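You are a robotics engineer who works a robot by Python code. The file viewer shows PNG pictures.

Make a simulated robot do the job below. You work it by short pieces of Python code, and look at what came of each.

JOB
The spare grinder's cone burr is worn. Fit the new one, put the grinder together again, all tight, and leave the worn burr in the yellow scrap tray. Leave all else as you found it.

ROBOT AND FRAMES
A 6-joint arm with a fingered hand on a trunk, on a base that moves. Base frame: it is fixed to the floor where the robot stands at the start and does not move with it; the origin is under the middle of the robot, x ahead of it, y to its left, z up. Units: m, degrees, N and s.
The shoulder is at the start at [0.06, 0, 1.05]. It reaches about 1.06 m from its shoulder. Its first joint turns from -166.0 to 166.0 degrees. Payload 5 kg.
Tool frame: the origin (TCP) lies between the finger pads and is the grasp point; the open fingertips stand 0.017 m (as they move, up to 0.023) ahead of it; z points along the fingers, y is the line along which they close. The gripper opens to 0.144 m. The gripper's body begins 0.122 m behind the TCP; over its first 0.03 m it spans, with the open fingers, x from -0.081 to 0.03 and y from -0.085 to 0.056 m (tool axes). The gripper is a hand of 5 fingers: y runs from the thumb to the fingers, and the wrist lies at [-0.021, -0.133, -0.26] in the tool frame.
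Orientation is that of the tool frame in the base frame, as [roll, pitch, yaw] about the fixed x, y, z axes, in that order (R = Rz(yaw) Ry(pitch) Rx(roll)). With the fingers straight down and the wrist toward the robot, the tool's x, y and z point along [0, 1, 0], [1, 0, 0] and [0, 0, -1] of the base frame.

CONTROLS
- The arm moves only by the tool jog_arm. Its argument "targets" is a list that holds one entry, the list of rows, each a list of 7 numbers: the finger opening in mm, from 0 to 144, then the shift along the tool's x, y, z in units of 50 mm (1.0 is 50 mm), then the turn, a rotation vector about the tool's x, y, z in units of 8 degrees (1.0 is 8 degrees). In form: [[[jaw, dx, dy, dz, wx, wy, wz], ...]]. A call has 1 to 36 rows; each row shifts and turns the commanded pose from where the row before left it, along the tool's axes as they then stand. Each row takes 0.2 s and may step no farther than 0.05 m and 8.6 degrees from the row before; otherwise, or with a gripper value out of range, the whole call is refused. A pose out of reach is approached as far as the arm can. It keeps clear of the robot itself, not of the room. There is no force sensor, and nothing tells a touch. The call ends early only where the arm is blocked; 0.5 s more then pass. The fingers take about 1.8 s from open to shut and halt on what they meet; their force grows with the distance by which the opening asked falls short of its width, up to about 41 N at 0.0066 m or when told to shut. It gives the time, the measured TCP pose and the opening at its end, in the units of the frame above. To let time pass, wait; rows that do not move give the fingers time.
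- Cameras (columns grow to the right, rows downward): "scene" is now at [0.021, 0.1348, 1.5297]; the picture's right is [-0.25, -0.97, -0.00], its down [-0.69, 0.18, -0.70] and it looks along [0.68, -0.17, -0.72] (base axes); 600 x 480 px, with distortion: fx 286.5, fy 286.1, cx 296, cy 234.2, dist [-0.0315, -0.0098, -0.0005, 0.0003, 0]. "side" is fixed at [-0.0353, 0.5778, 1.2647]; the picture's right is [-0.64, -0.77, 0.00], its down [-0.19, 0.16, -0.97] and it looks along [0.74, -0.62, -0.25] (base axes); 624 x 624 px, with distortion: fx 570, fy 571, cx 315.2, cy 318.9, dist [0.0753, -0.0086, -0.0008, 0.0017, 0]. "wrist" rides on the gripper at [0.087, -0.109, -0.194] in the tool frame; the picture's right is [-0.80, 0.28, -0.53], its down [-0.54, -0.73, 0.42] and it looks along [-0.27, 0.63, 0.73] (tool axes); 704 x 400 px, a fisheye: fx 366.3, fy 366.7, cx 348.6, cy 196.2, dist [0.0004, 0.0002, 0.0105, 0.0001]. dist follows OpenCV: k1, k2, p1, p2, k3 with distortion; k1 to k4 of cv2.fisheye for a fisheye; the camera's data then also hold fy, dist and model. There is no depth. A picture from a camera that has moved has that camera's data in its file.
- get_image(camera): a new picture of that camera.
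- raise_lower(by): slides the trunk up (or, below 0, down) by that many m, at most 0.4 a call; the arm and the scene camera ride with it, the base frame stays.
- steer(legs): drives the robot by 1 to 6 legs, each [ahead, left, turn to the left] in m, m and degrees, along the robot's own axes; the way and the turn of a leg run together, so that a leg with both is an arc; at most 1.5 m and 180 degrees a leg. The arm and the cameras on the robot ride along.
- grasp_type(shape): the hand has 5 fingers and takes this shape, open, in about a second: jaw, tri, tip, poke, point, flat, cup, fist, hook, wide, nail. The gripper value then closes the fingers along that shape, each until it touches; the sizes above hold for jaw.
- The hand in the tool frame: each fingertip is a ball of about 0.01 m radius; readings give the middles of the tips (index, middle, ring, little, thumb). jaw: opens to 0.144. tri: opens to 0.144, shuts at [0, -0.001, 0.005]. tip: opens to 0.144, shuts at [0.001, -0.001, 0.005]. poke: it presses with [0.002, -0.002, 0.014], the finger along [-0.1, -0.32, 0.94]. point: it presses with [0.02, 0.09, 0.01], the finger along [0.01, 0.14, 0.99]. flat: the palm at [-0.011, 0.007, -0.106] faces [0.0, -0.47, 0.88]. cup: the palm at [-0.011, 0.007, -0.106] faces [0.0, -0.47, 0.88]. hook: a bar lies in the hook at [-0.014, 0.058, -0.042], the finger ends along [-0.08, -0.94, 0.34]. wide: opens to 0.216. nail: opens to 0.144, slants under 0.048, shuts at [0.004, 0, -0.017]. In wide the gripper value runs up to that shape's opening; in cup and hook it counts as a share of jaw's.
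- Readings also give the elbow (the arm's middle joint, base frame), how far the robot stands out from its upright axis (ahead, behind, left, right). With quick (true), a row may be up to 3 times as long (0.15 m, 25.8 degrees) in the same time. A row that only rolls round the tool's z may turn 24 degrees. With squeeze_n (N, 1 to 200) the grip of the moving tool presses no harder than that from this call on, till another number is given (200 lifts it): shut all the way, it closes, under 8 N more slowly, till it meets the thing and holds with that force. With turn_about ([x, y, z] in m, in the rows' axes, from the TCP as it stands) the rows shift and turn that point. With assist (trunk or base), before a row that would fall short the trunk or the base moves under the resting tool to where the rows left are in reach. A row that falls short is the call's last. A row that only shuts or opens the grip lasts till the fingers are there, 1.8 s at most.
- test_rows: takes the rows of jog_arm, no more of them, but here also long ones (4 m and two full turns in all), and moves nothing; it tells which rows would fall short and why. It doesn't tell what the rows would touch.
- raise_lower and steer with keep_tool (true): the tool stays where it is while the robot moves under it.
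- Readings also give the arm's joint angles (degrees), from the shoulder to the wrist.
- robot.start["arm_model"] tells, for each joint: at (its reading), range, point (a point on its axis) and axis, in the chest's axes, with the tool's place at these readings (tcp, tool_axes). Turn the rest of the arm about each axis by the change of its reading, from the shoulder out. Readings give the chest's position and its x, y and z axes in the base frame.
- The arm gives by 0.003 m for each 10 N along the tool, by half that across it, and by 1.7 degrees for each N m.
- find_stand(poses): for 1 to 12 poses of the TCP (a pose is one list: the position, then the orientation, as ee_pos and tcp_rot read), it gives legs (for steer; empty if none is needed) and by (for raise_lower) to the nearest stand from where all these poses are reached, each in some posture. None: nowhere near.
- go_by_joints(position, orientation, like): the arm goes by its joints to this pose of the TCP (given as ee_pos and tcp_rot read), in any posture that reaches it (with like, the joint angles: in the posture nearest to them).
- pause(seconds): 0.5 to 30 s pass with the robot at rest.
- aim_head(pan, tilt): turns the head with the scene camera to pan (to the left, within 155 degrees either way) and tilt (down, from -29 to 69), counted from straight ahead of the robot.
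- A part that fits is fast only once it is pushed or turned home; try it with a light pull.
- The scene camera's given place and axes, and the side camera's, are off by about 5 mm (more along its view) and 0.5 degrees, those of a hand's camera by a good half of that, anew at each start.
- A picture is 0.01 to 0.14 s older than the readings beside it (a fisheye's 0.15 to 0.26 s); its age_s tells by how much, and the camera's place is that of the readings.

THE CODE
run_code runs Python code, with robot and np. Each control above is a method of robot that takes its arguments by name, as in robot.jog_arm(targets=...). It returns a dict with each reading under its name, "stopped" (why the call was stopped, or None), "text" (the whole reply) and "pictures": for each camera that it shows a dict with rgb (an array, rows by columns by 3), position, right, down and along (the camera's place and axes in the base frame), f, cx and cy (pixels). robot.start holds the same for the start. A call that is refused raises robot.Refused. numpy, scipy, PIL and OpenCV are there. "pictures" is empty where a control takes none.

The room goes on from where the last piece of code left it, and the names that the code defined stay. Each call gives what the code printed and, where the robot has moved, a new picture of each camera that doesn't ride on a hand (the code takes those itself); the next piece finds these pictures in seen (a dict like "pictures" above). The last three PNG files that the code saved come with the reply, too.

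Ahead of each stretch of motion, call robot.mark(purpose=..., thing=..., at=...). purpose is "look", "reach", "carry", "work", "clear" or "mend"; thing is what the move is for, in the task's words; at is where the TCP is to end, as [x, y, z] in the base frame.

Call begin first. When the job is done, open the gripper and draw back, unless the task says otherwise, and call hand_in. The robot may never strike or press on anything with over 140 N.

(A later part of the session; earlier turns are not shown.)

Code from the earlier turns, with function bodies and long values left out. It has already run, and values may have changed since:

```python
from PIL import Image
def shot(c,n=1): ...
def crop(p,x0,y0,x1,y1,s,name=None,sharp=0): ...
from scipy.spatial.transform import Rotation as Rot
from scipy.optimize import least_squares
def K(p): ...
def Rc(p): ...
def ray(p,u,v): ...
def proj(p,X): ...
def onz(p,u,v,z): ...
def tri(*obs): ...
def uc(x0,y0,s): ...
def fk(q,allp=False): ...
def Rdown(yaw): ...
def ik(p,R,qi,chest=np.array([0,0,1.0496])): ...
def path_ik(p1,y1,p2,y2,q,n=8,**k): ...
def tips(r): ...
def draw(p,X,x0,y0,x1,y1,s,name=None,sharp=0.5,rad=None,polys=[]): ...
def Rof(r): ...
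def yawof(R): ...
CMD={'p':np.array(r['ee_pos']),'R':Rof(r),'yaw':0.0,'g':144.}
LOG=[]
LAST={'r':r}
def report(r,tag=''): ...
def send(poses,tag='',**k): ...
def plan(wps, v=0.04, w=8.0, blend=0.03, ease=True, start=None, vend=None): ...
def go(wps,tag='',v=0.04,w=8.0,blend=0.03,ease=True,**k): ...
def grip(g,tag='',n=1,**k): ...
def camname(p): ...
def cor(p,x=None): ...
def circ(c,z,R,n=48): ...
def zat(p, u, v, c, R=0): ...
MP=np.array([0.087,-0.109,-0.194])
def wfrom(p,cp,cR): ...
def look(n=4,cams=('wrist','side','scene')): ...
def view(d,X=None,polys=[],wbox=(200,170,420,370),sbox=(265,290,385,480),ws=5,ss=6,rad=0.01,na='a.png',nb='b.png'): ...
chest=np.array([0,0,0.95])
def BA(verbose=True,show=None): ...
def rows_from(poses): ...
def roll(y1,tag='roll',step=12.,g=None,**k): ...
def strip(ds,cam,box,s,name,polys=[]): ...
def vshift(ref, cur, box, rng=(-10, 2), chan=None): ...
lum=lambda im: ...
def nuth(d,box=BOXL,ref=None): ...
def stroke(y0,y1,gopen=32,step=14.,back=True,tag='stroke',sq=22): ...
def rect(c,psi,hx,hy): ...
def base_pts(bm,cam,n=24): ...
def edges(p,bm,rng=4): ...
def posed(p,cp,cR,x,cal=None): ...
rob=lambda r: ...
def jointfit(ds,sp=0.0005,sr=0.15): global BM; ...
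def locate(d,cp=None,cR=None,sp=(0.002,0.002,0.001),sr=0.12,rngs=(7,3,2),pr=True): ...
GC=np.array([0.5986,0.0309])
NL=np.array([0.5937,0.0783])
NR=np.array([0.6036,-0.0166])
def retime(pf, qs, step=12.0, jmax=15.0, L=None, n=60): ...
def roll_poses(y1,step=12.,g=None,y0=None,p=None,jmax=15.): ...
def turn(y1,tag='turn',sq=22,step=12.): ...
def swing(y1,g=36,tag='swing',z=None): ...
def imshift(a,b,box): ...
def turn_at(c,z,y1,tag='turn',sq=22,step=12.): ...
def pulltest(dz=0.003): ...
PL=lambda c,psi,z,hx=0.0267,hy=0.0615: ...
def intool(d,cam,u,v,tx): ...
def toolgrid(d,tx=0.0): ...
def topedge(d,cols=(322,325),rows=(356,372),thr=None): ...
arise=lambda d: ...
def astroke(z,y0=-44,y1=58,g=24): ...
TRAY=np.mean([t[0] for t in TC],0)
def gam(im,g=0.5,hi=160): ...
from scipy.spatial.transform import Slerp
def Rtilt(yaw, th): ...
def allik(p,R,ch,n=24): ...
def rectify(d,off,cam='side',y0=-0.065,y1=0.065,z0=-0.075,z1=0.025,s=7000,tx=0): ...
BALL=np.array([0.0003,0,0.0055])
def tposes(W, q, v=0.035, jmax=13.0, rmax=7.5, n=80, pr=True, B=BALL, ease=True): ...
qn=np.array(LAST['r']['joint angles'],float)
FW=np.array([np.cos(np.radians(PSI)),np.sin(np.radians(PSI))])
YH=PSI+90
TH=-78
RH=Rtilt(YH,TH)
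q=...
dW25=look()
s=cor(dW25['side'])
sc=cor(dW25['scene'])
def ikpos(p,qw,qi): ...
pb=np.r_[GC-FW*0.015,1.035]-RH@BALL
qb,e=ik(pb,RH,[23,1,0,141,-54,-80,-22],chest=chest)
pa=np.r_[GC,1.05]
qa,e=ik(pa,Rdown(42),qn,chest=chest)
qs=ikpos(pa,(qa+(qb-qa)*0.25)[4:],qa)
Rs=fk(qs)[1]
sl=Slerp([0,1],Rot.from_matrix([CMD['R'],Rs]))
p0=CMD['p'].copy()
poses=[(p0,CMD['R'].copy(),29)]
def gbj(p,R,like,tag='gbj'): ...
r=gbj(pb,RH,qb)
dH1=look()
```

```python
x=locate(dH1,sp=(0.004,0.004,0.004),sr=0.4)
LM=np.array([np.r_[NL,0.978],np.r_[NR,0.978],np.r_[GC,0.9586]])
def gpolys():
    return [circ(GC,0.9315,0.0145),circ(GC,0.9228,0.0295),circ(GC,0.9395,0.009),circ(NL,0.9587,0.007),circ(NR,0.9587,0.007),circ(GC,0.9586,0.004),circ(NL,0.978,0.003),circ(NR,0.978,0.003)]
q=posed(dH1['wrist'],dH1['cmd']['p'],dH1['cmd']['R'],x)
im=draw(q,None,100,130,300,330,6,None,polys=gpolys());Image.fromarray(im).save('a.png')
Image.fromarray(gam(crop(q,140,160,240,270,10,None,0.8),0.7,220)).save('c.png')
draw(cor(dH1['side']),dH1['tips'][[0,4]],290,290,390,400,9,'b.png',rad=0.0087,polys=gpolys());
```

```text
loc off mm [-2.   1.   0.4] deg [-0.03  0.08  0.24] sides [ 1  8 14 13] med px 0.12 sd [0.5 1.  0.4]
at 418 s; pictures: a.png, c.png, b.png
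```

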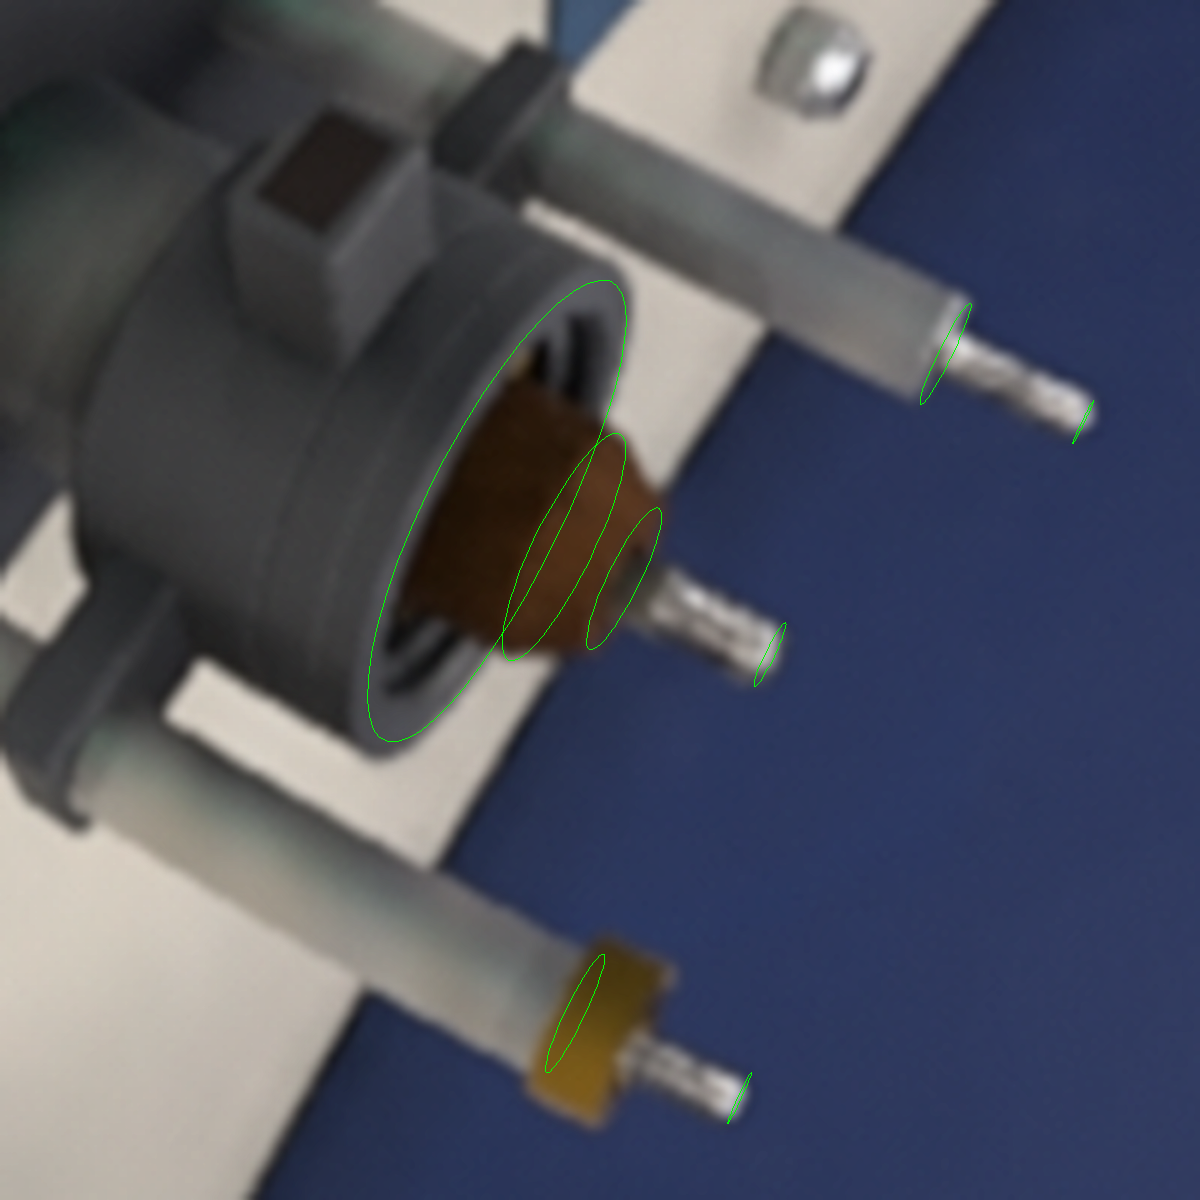

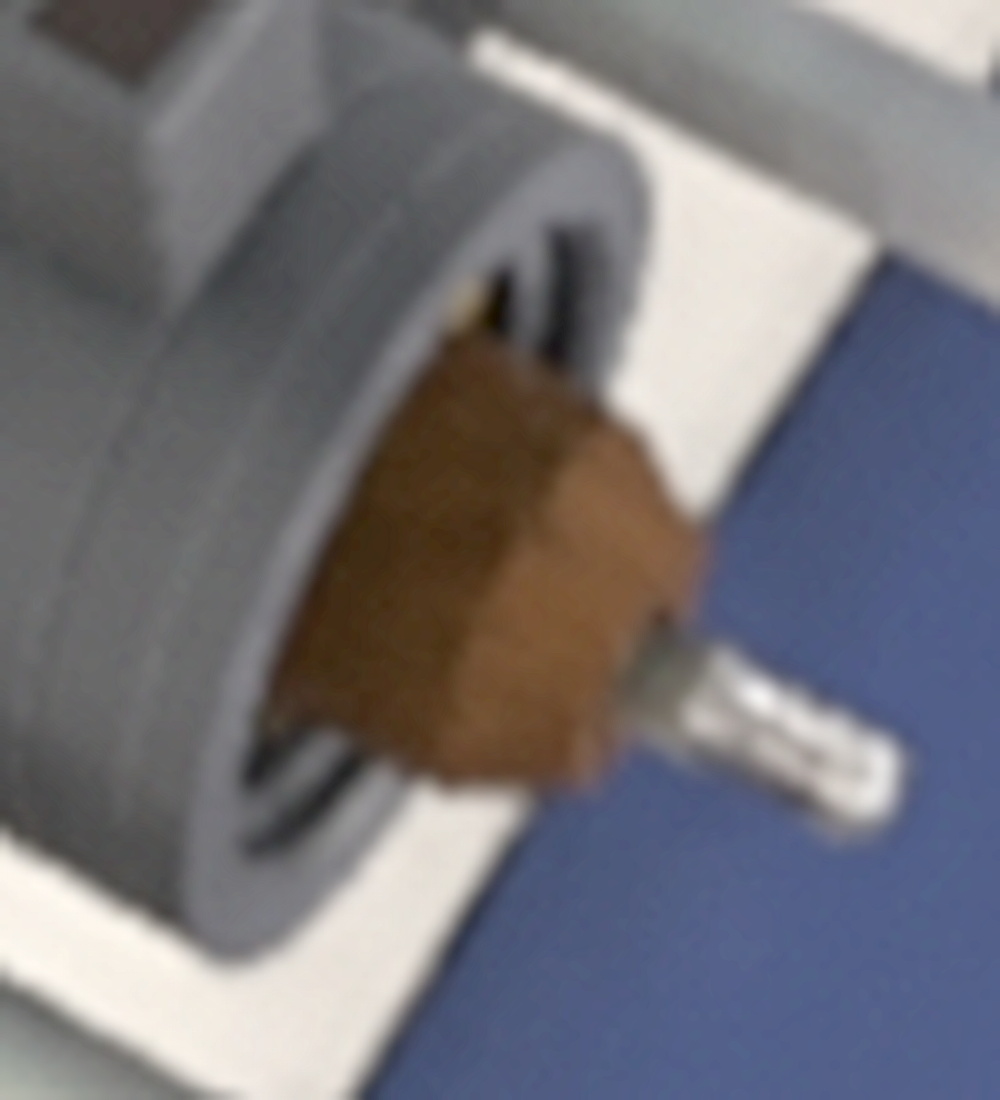

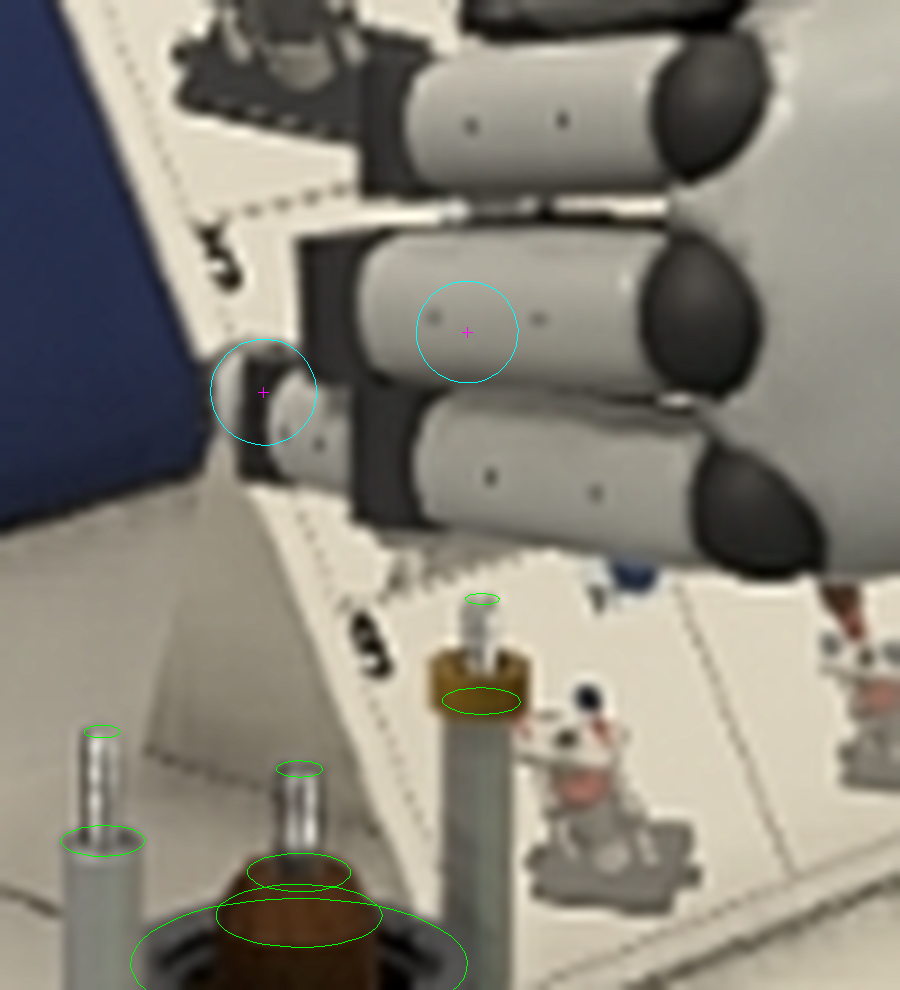

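```python
def bgo(W,tag='',v=0.03,**k):
    # W: list of (ball point,yaw,tilt,grip)
    st=(CMD['p']+CMD['R']@BALL,CMD['yaw'],CMD.get('tilt',0),CMD['g'])
    poses,Q=tposes([st]+W,np.array(LAST['r']['joint angles'],float),v=v,n=40)
    CMD['yaw'],CMD['tilt']=W[-1][1],W[-1][2]
    return send(poses,tag,**k)
CMD['yaw'],CMD['tilt']=YH,TH
robot.mark(purpose='reach',thing='worn cone burr',at=(np.r_[GC,0.932]-RH@BALL).tolist())
bgo([(np.r_[GC-FW*0.013,0.96],YH,TH,29),(np.r_[GC-FW*0.009,0.939],YH,TH,29)],'down',v=0.022)
dH2=look()
def hview(d,x=np.zeros(6)):
    q=posed(d['wrist'],d['cmd']['p'],d['cmd']['R'],x)
    T=d['cmd']['p']+x[:3]+np.array(d['r']['fingertips'])[[0,4]]@(Rot.from_rotvec(x[3:]).as_matrix()@d['cmd']['R']).T
    Image.fromarray(gam(draw(q,T,250,180,420,380,6,None,rad=0.0087,polys=gpolys()),0.7,230)).save('a.png')
    Image.fromarray(gam(draw(cor(d['side']),T,290,350,380,430,11,None,rad=0.0087,polys=gpolys()),0.7,230)).save('b.png')
hview(dH2)
```

```text
rows 7 ik err 0.0000 q min [ 24. -15.   0. 138. -64. -81. -20.] max [ 25.  -2.   0. 142. -56. -79.  -2.] end [ 24.  -2.   0. 142. -56. -81. -20.]
down t 419.5 pos [0.5846, 0.0292, 0.9412] yaw 95.9 err mm [ 0.2 -0.2  0.8] deg [-0.1 -0.1 -0.1] w 26.9 tips [[0.5, 24.3, 5.7], [-12.3, -5.2, -66.9], [0.3, -25.2, 4.8]] q [24.2, -2.8, 0.0, 142.8, -55.8, -81.0, -20.0]
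at 419 s; pictures: scene, side, a.png, b.png
```

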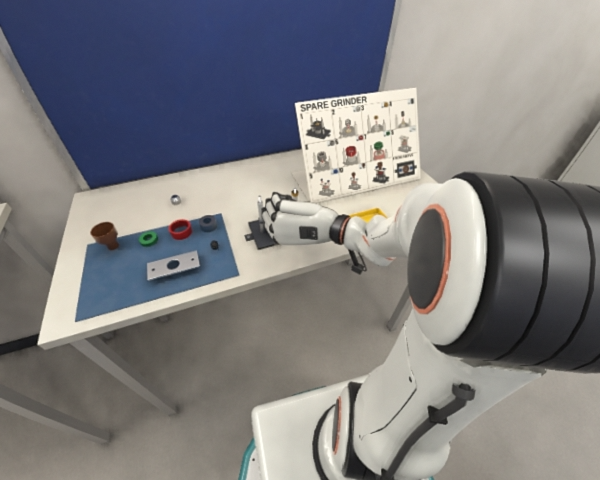

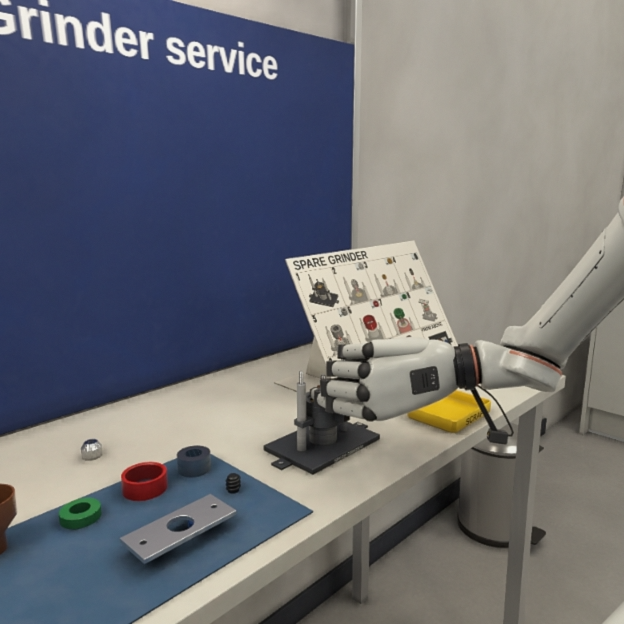

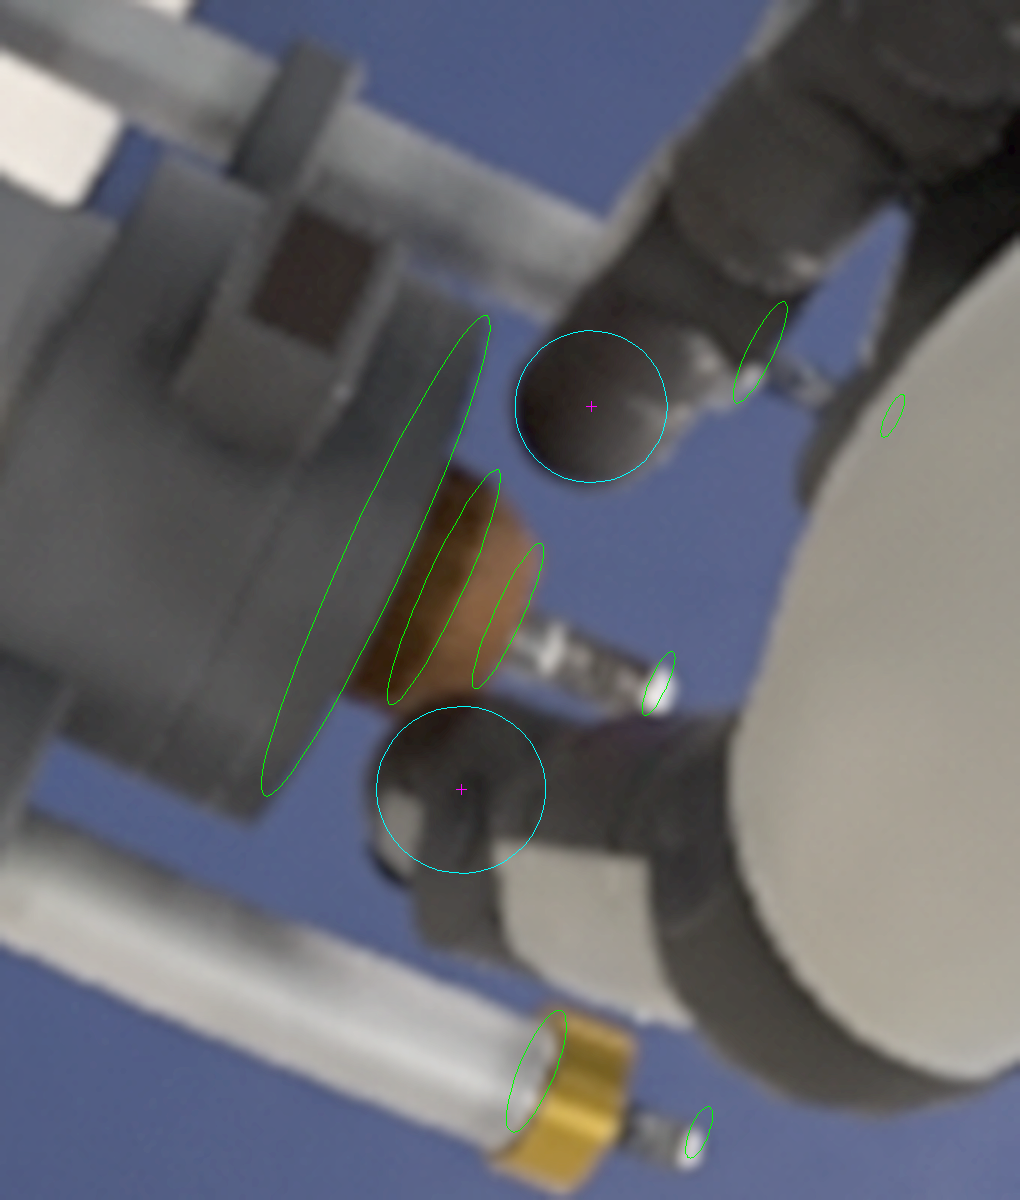

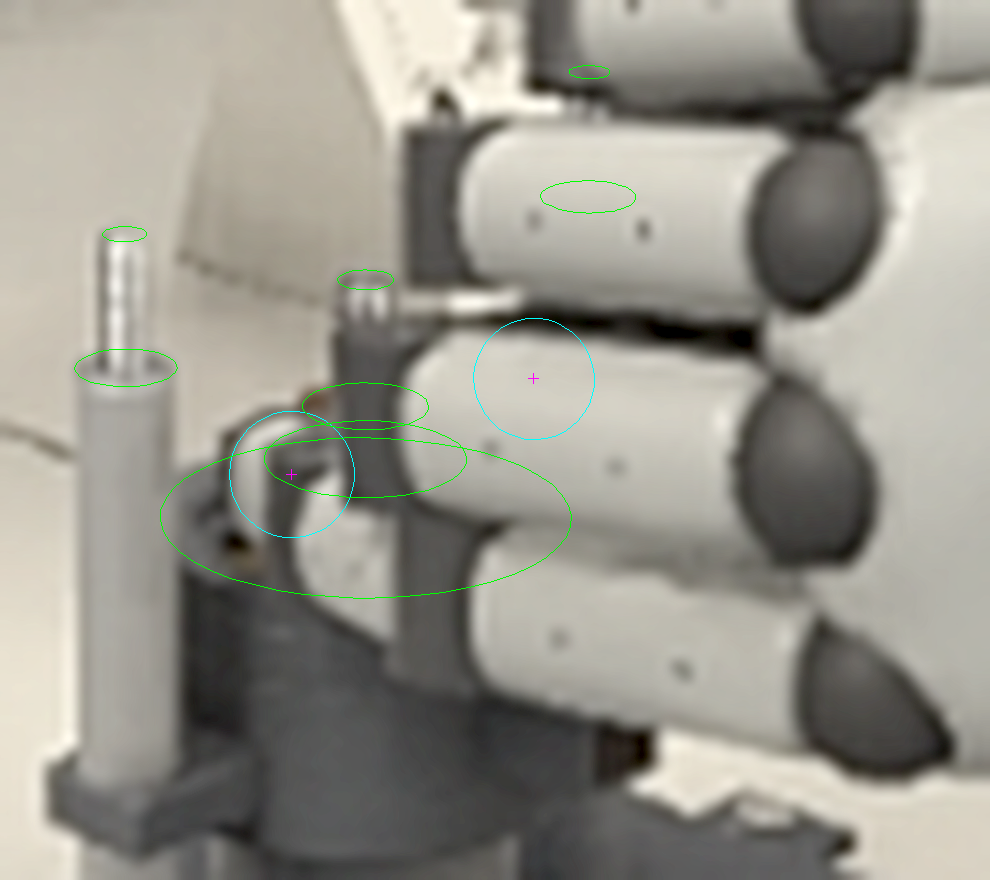

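```python
bgo([(np.r_[GC-FW*0.0015,0.9355],YH,TH,29),(np.r_[GC-FW*0.0007,0.9305],YH,TH,29)],'in',v=0.005)
dH3=look(cams=('wrist','side'))
hview(dH3)
```

```text
rows 5 ik err 0.0000 q min [ 23.  -2.   0. 142. -56. -81. -22.] max [ 24.   0.   0. 142. -55. -81. -20.] end [ 23.   0.   0. 142. -55. -81. -22.]
in t 421.0 pos [0.5924, 0.0295, 0.933] yaw 95.8 err mm [-0.2 -0.8  1.1] deg [-0.1 -0.1 -0.2] w 26.7 tips [[-0.3, 23.9, 6.2], [-12.3, -5.2, -66.9], [-0.8, -25.5, 5.6]] q [23.6, -0.5, 0.0, 141.8, -54.8, -80.8, -21.5]
at 421 s; pictures: scene, side, a.png, b.png
```

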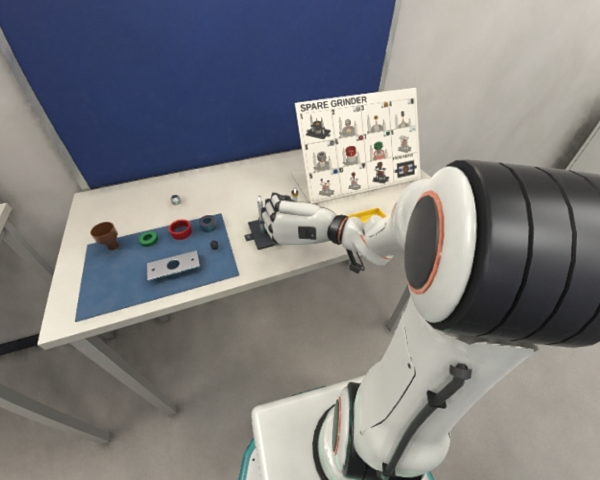

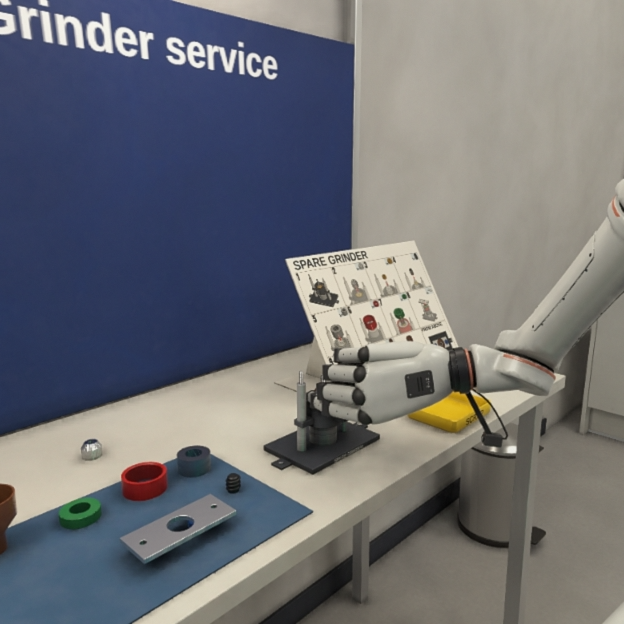

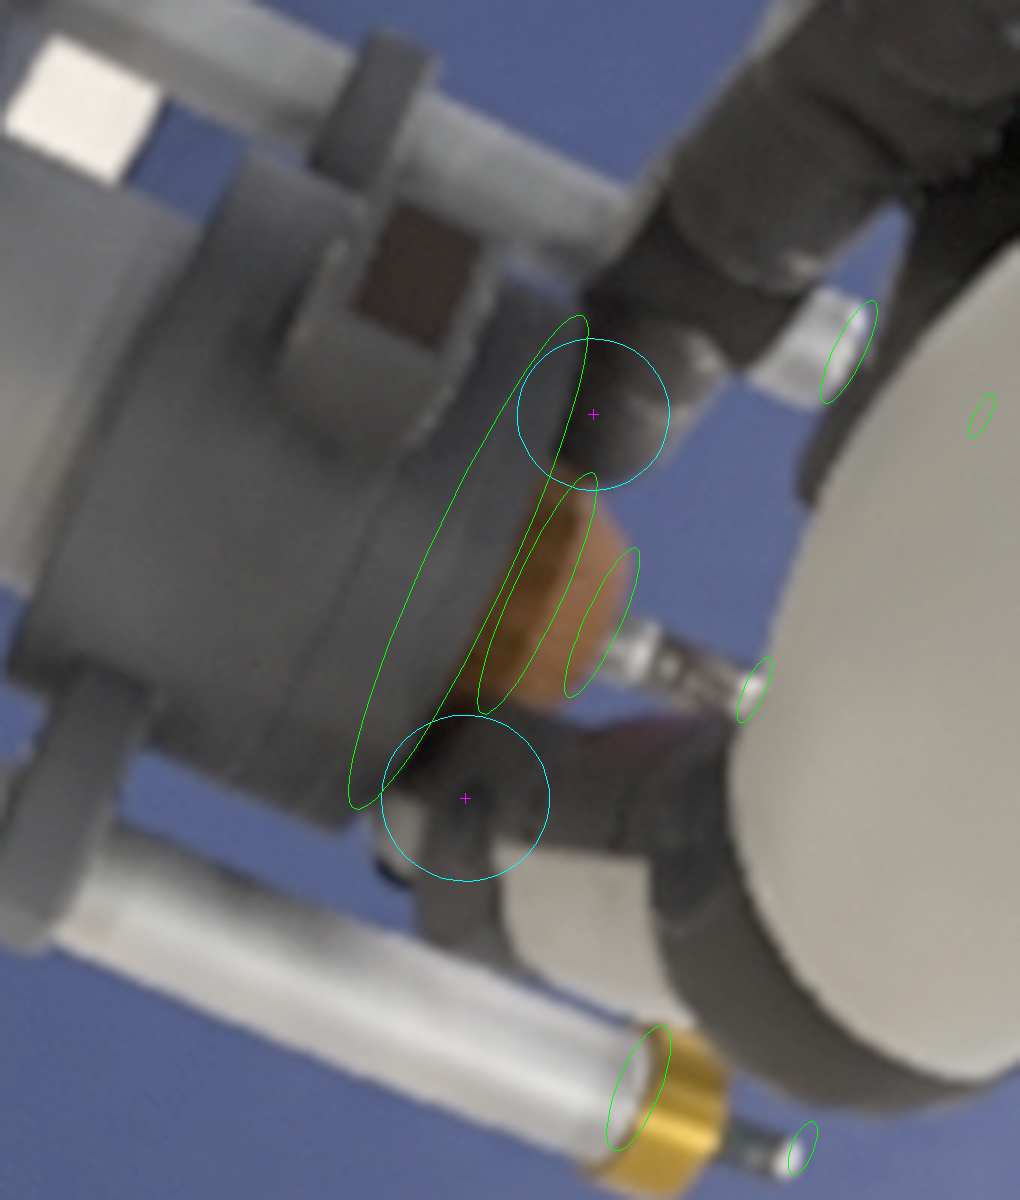

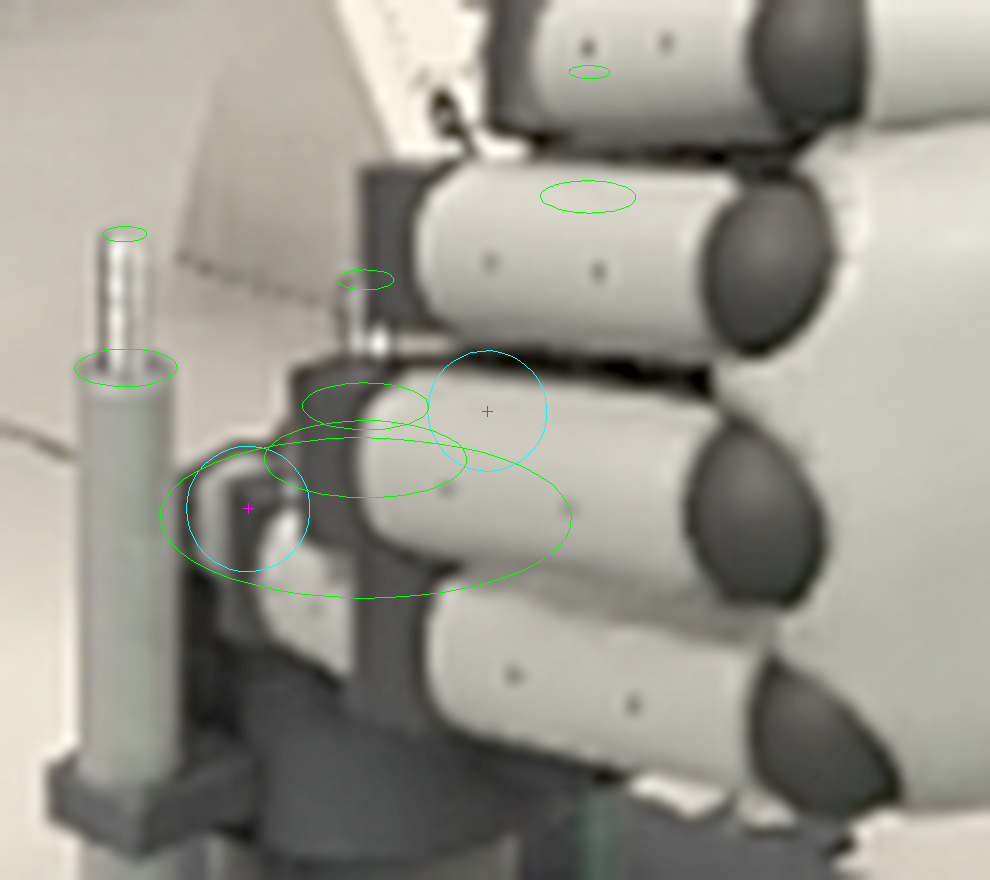

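```python
grip(0,'shut',squeeze_n=12)
robot.mark(purpose='carry',thing='worn cone burr',at=[0.5425,-0.2187,0.868])
bgo([(np.r_[GC-FW*0.0007,0.9435],YH,TH,0)],'lift',v=0.005)
dH4=look(cams=('wrist','side'))
hview(dH4)
```

```text
shut t 421.7 pos [0.5926, 0.0297, 0.933] yaw 95.8 err mm [-0.  -0.6  1.1] deg [-0.1 -0.1 -0.2] w 23.1 tips [[0.8, 21.1, 5.4], [-12.3, -4.7, -67.4], [-0.8, -25.3, 4.2]] q [23.6, -0.6, 0.0, 141.8, -54.8, -80.8, -21.5] 
rows 5 ik err 0.0000 q min [ 23.  -2.   0. 141. -56. -81. -22.] max [ 23.   0.   0. 142. -55. -80. -19.] end [ 23.  -2.   0. 141. -56. -80. -19.]
lift t 423.0 pos [0.5935, 0.029, 0.9439] yaw 95.9 err mm [ 0.9 -1.3 -1. ] deg [-0.1 -0.  -0.1] w 23.6 tips [[1.5, 21.4, 5.3], [-12.2, -4.1, -81.9], [1.1, -24.8, 4.9]] q [23.6, -2.3, 0.0, 141.5, -55.9, -80.2, -19.4]
at 423 s; pictures: scene, side, a.png, b.png
```

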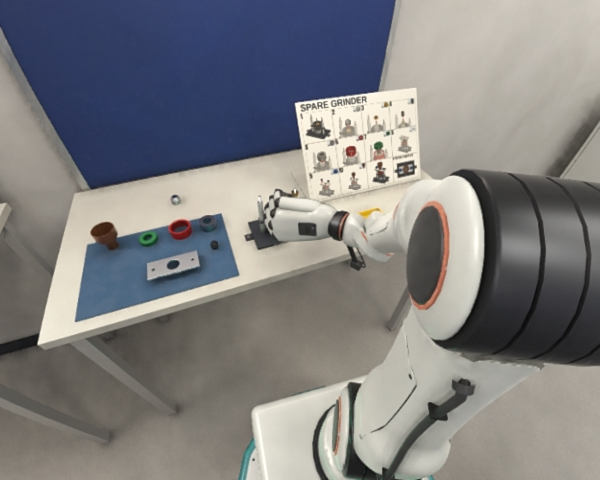

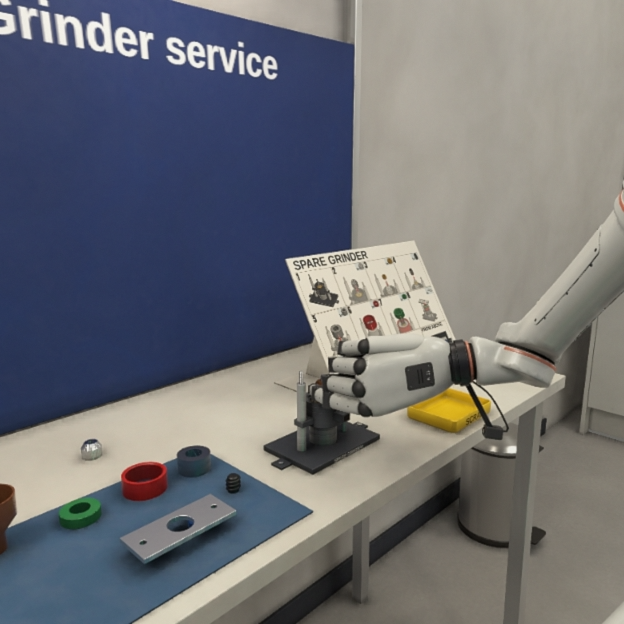

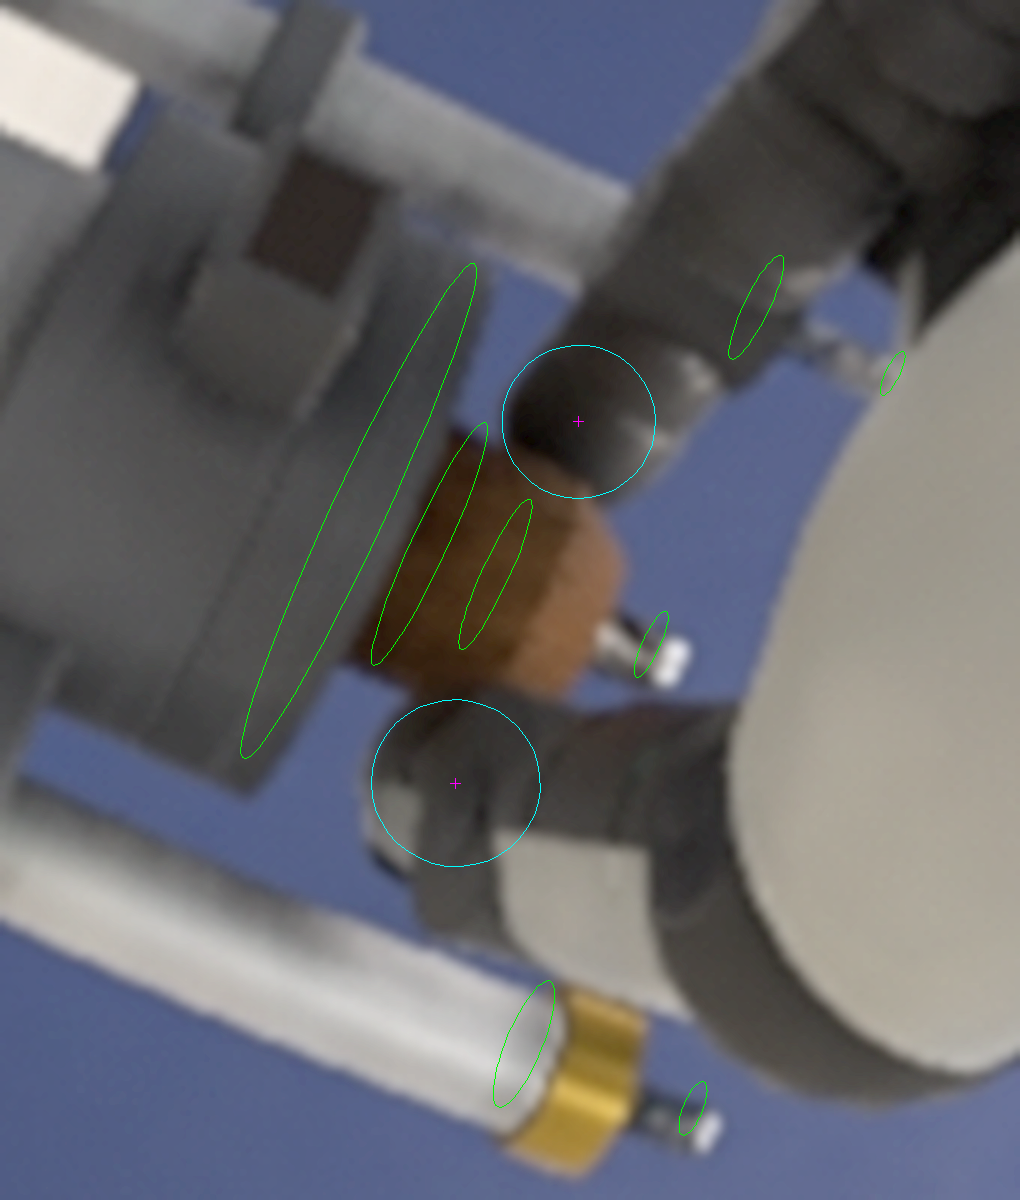

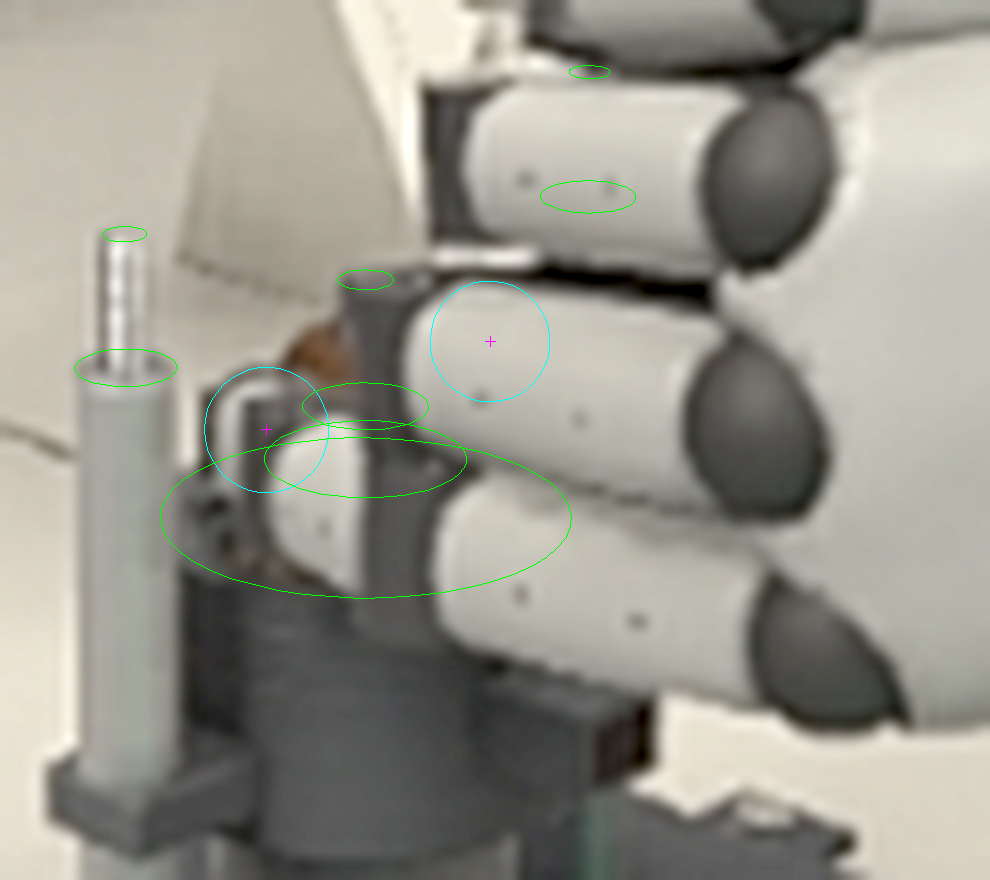

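```python
LF=np.array([-FW[1],FW[0]])
bgo([(np.r_[GC-FW*0.001+LF*0.0012,0.949],YH-2.5,TH,0),(np.r_[GC-FW*0.001+LF*0.0012,0.965],YH-3,TH,0)],'lift',v=0.006)
dH5=look(cams=('wrist','side'))
hview(dH5)
```

```text
rows 6 ik err 0.0000 q min [ 22.  -7.   0. 141. -56. -80. -20.] max [ 23.  -2.   0. 143. -54. -75. -18.] end [ 22.  -7.   0. 142. -55. -75. -18.]
lift t 424.7 pos [0.5944, 0.0312, 0.9677] yaw 93.2 err mm [ 2.2 -0.5  1.3] deg [ 0.2 -0.1  0.1] w 21.0 tips [[1.5, 9.1, 1.8], [-12.5, -3.3, -82.7], [0.5, -9.9, 1.0]] q [22.0, -7.1, 0.0, 142.4, -55.5, -75.8, -17.3]
at 425 s; pictures: scene, side, a.png, b.png
```

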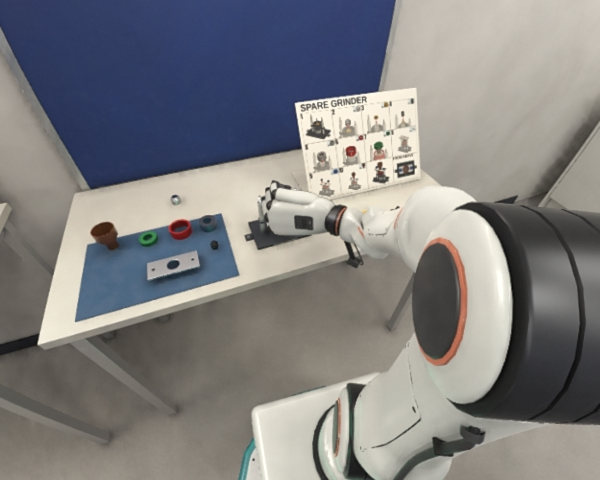

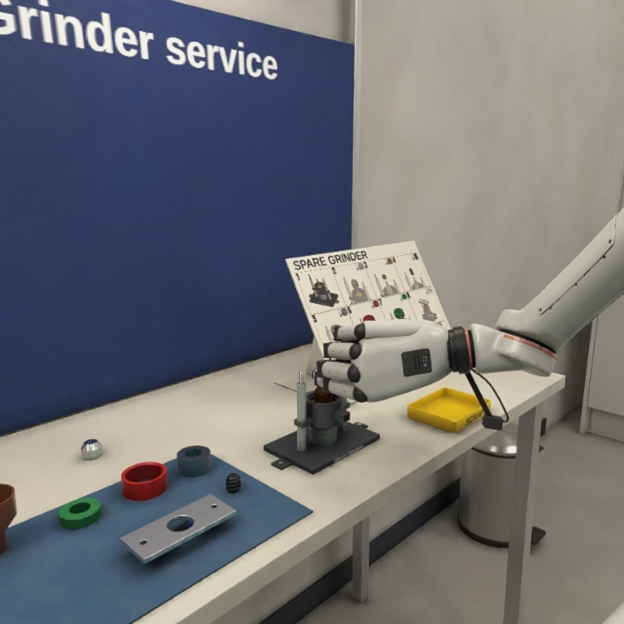

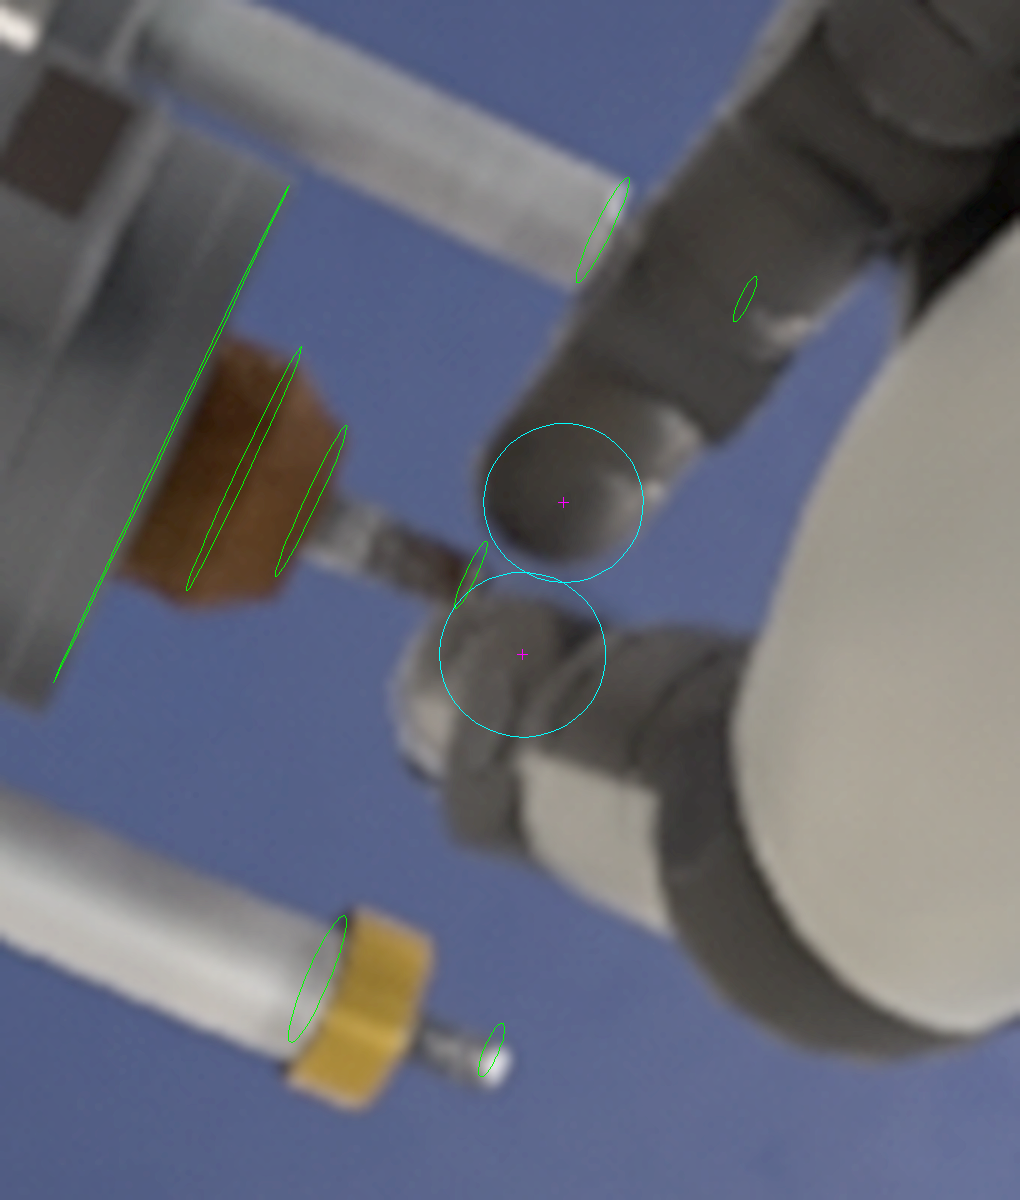

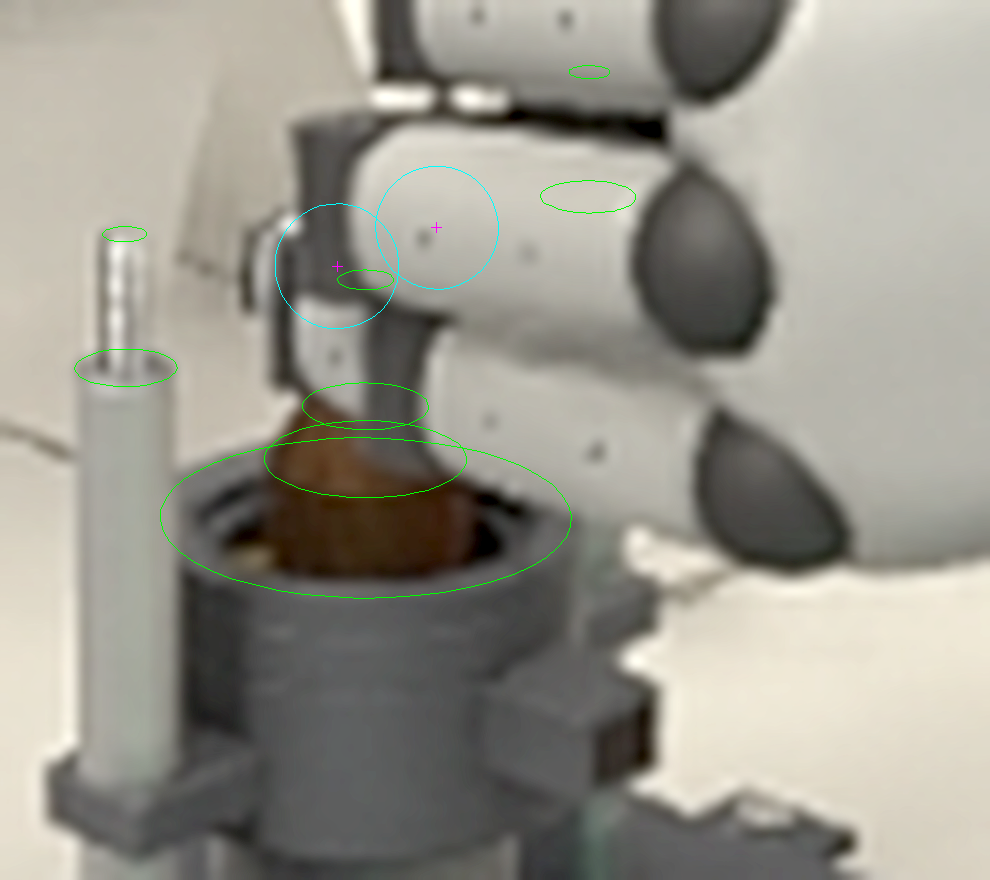

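```python
robot.mark(purpose='mend',thing='worn cone burr (regrip after slip)',at=(np.r_[GC,0.9302]-RH@BALL).tolist())
p=np.r_[GC-FW*0.004,0.965]-RH@BALL
send([(p,RH,CMD['g']),(p,RH,29)],'open');CMD['yaw']=YH
bgo([(np.r_[GC-FW*0.006,0.940],YH,TH,29),(np.r_[GC-FW*0.0015,0.9355],YH,TH,29),(np.r_[GC-FW*0.001,0.9298],YH,TH,29)],'in',v=0.008)
dH6=look(cams=('wrist','side'))
hview(dH6)
strip([dH3,dH6],'wrist',(290,230,390,340),7,'c.png')
```

```text
open t 426.5 pos [0.5901, 0.0304, 0.9648] yaw 96.0 err mm [ 0.8  0.5 -1.6] deg [ 0.1  0.  -0. ] w 26.1 tips [[1.0, 24.5, 5.5], [-13.3, -5.3, -67.4], [0.0, -24.4, 5.6]] q [23.9, -5.5, 0.0, 140.8, -57.8, -79.9, -15.2] 
rows 7 ik err 0.0000 q min [ 23.  -5.   0. 141. -58. -81. -22.] max [ 24.   0.   0. 142. -55. -80. -16.] end [ 23.   0.   0. 142. -55. -81. -22.]
in t 428.1 pos [0.5921, 0.0298, 0.9334] yaw 96.1 err mm [-0.2 -0.4  2.2] deg [ 0.1 -0.1  0.1] w 26.4 tips [[1.0, 24.5, 5.5], [-13.3, -5.3, -67.4], [-0.7, -25.7, 5.5]] q [23.7, -0.3, 0.0, 141.7, -54.7, -81.3, -21.3]
at 428 s; pictures: scene, side, a.png, b.png, c.png
```

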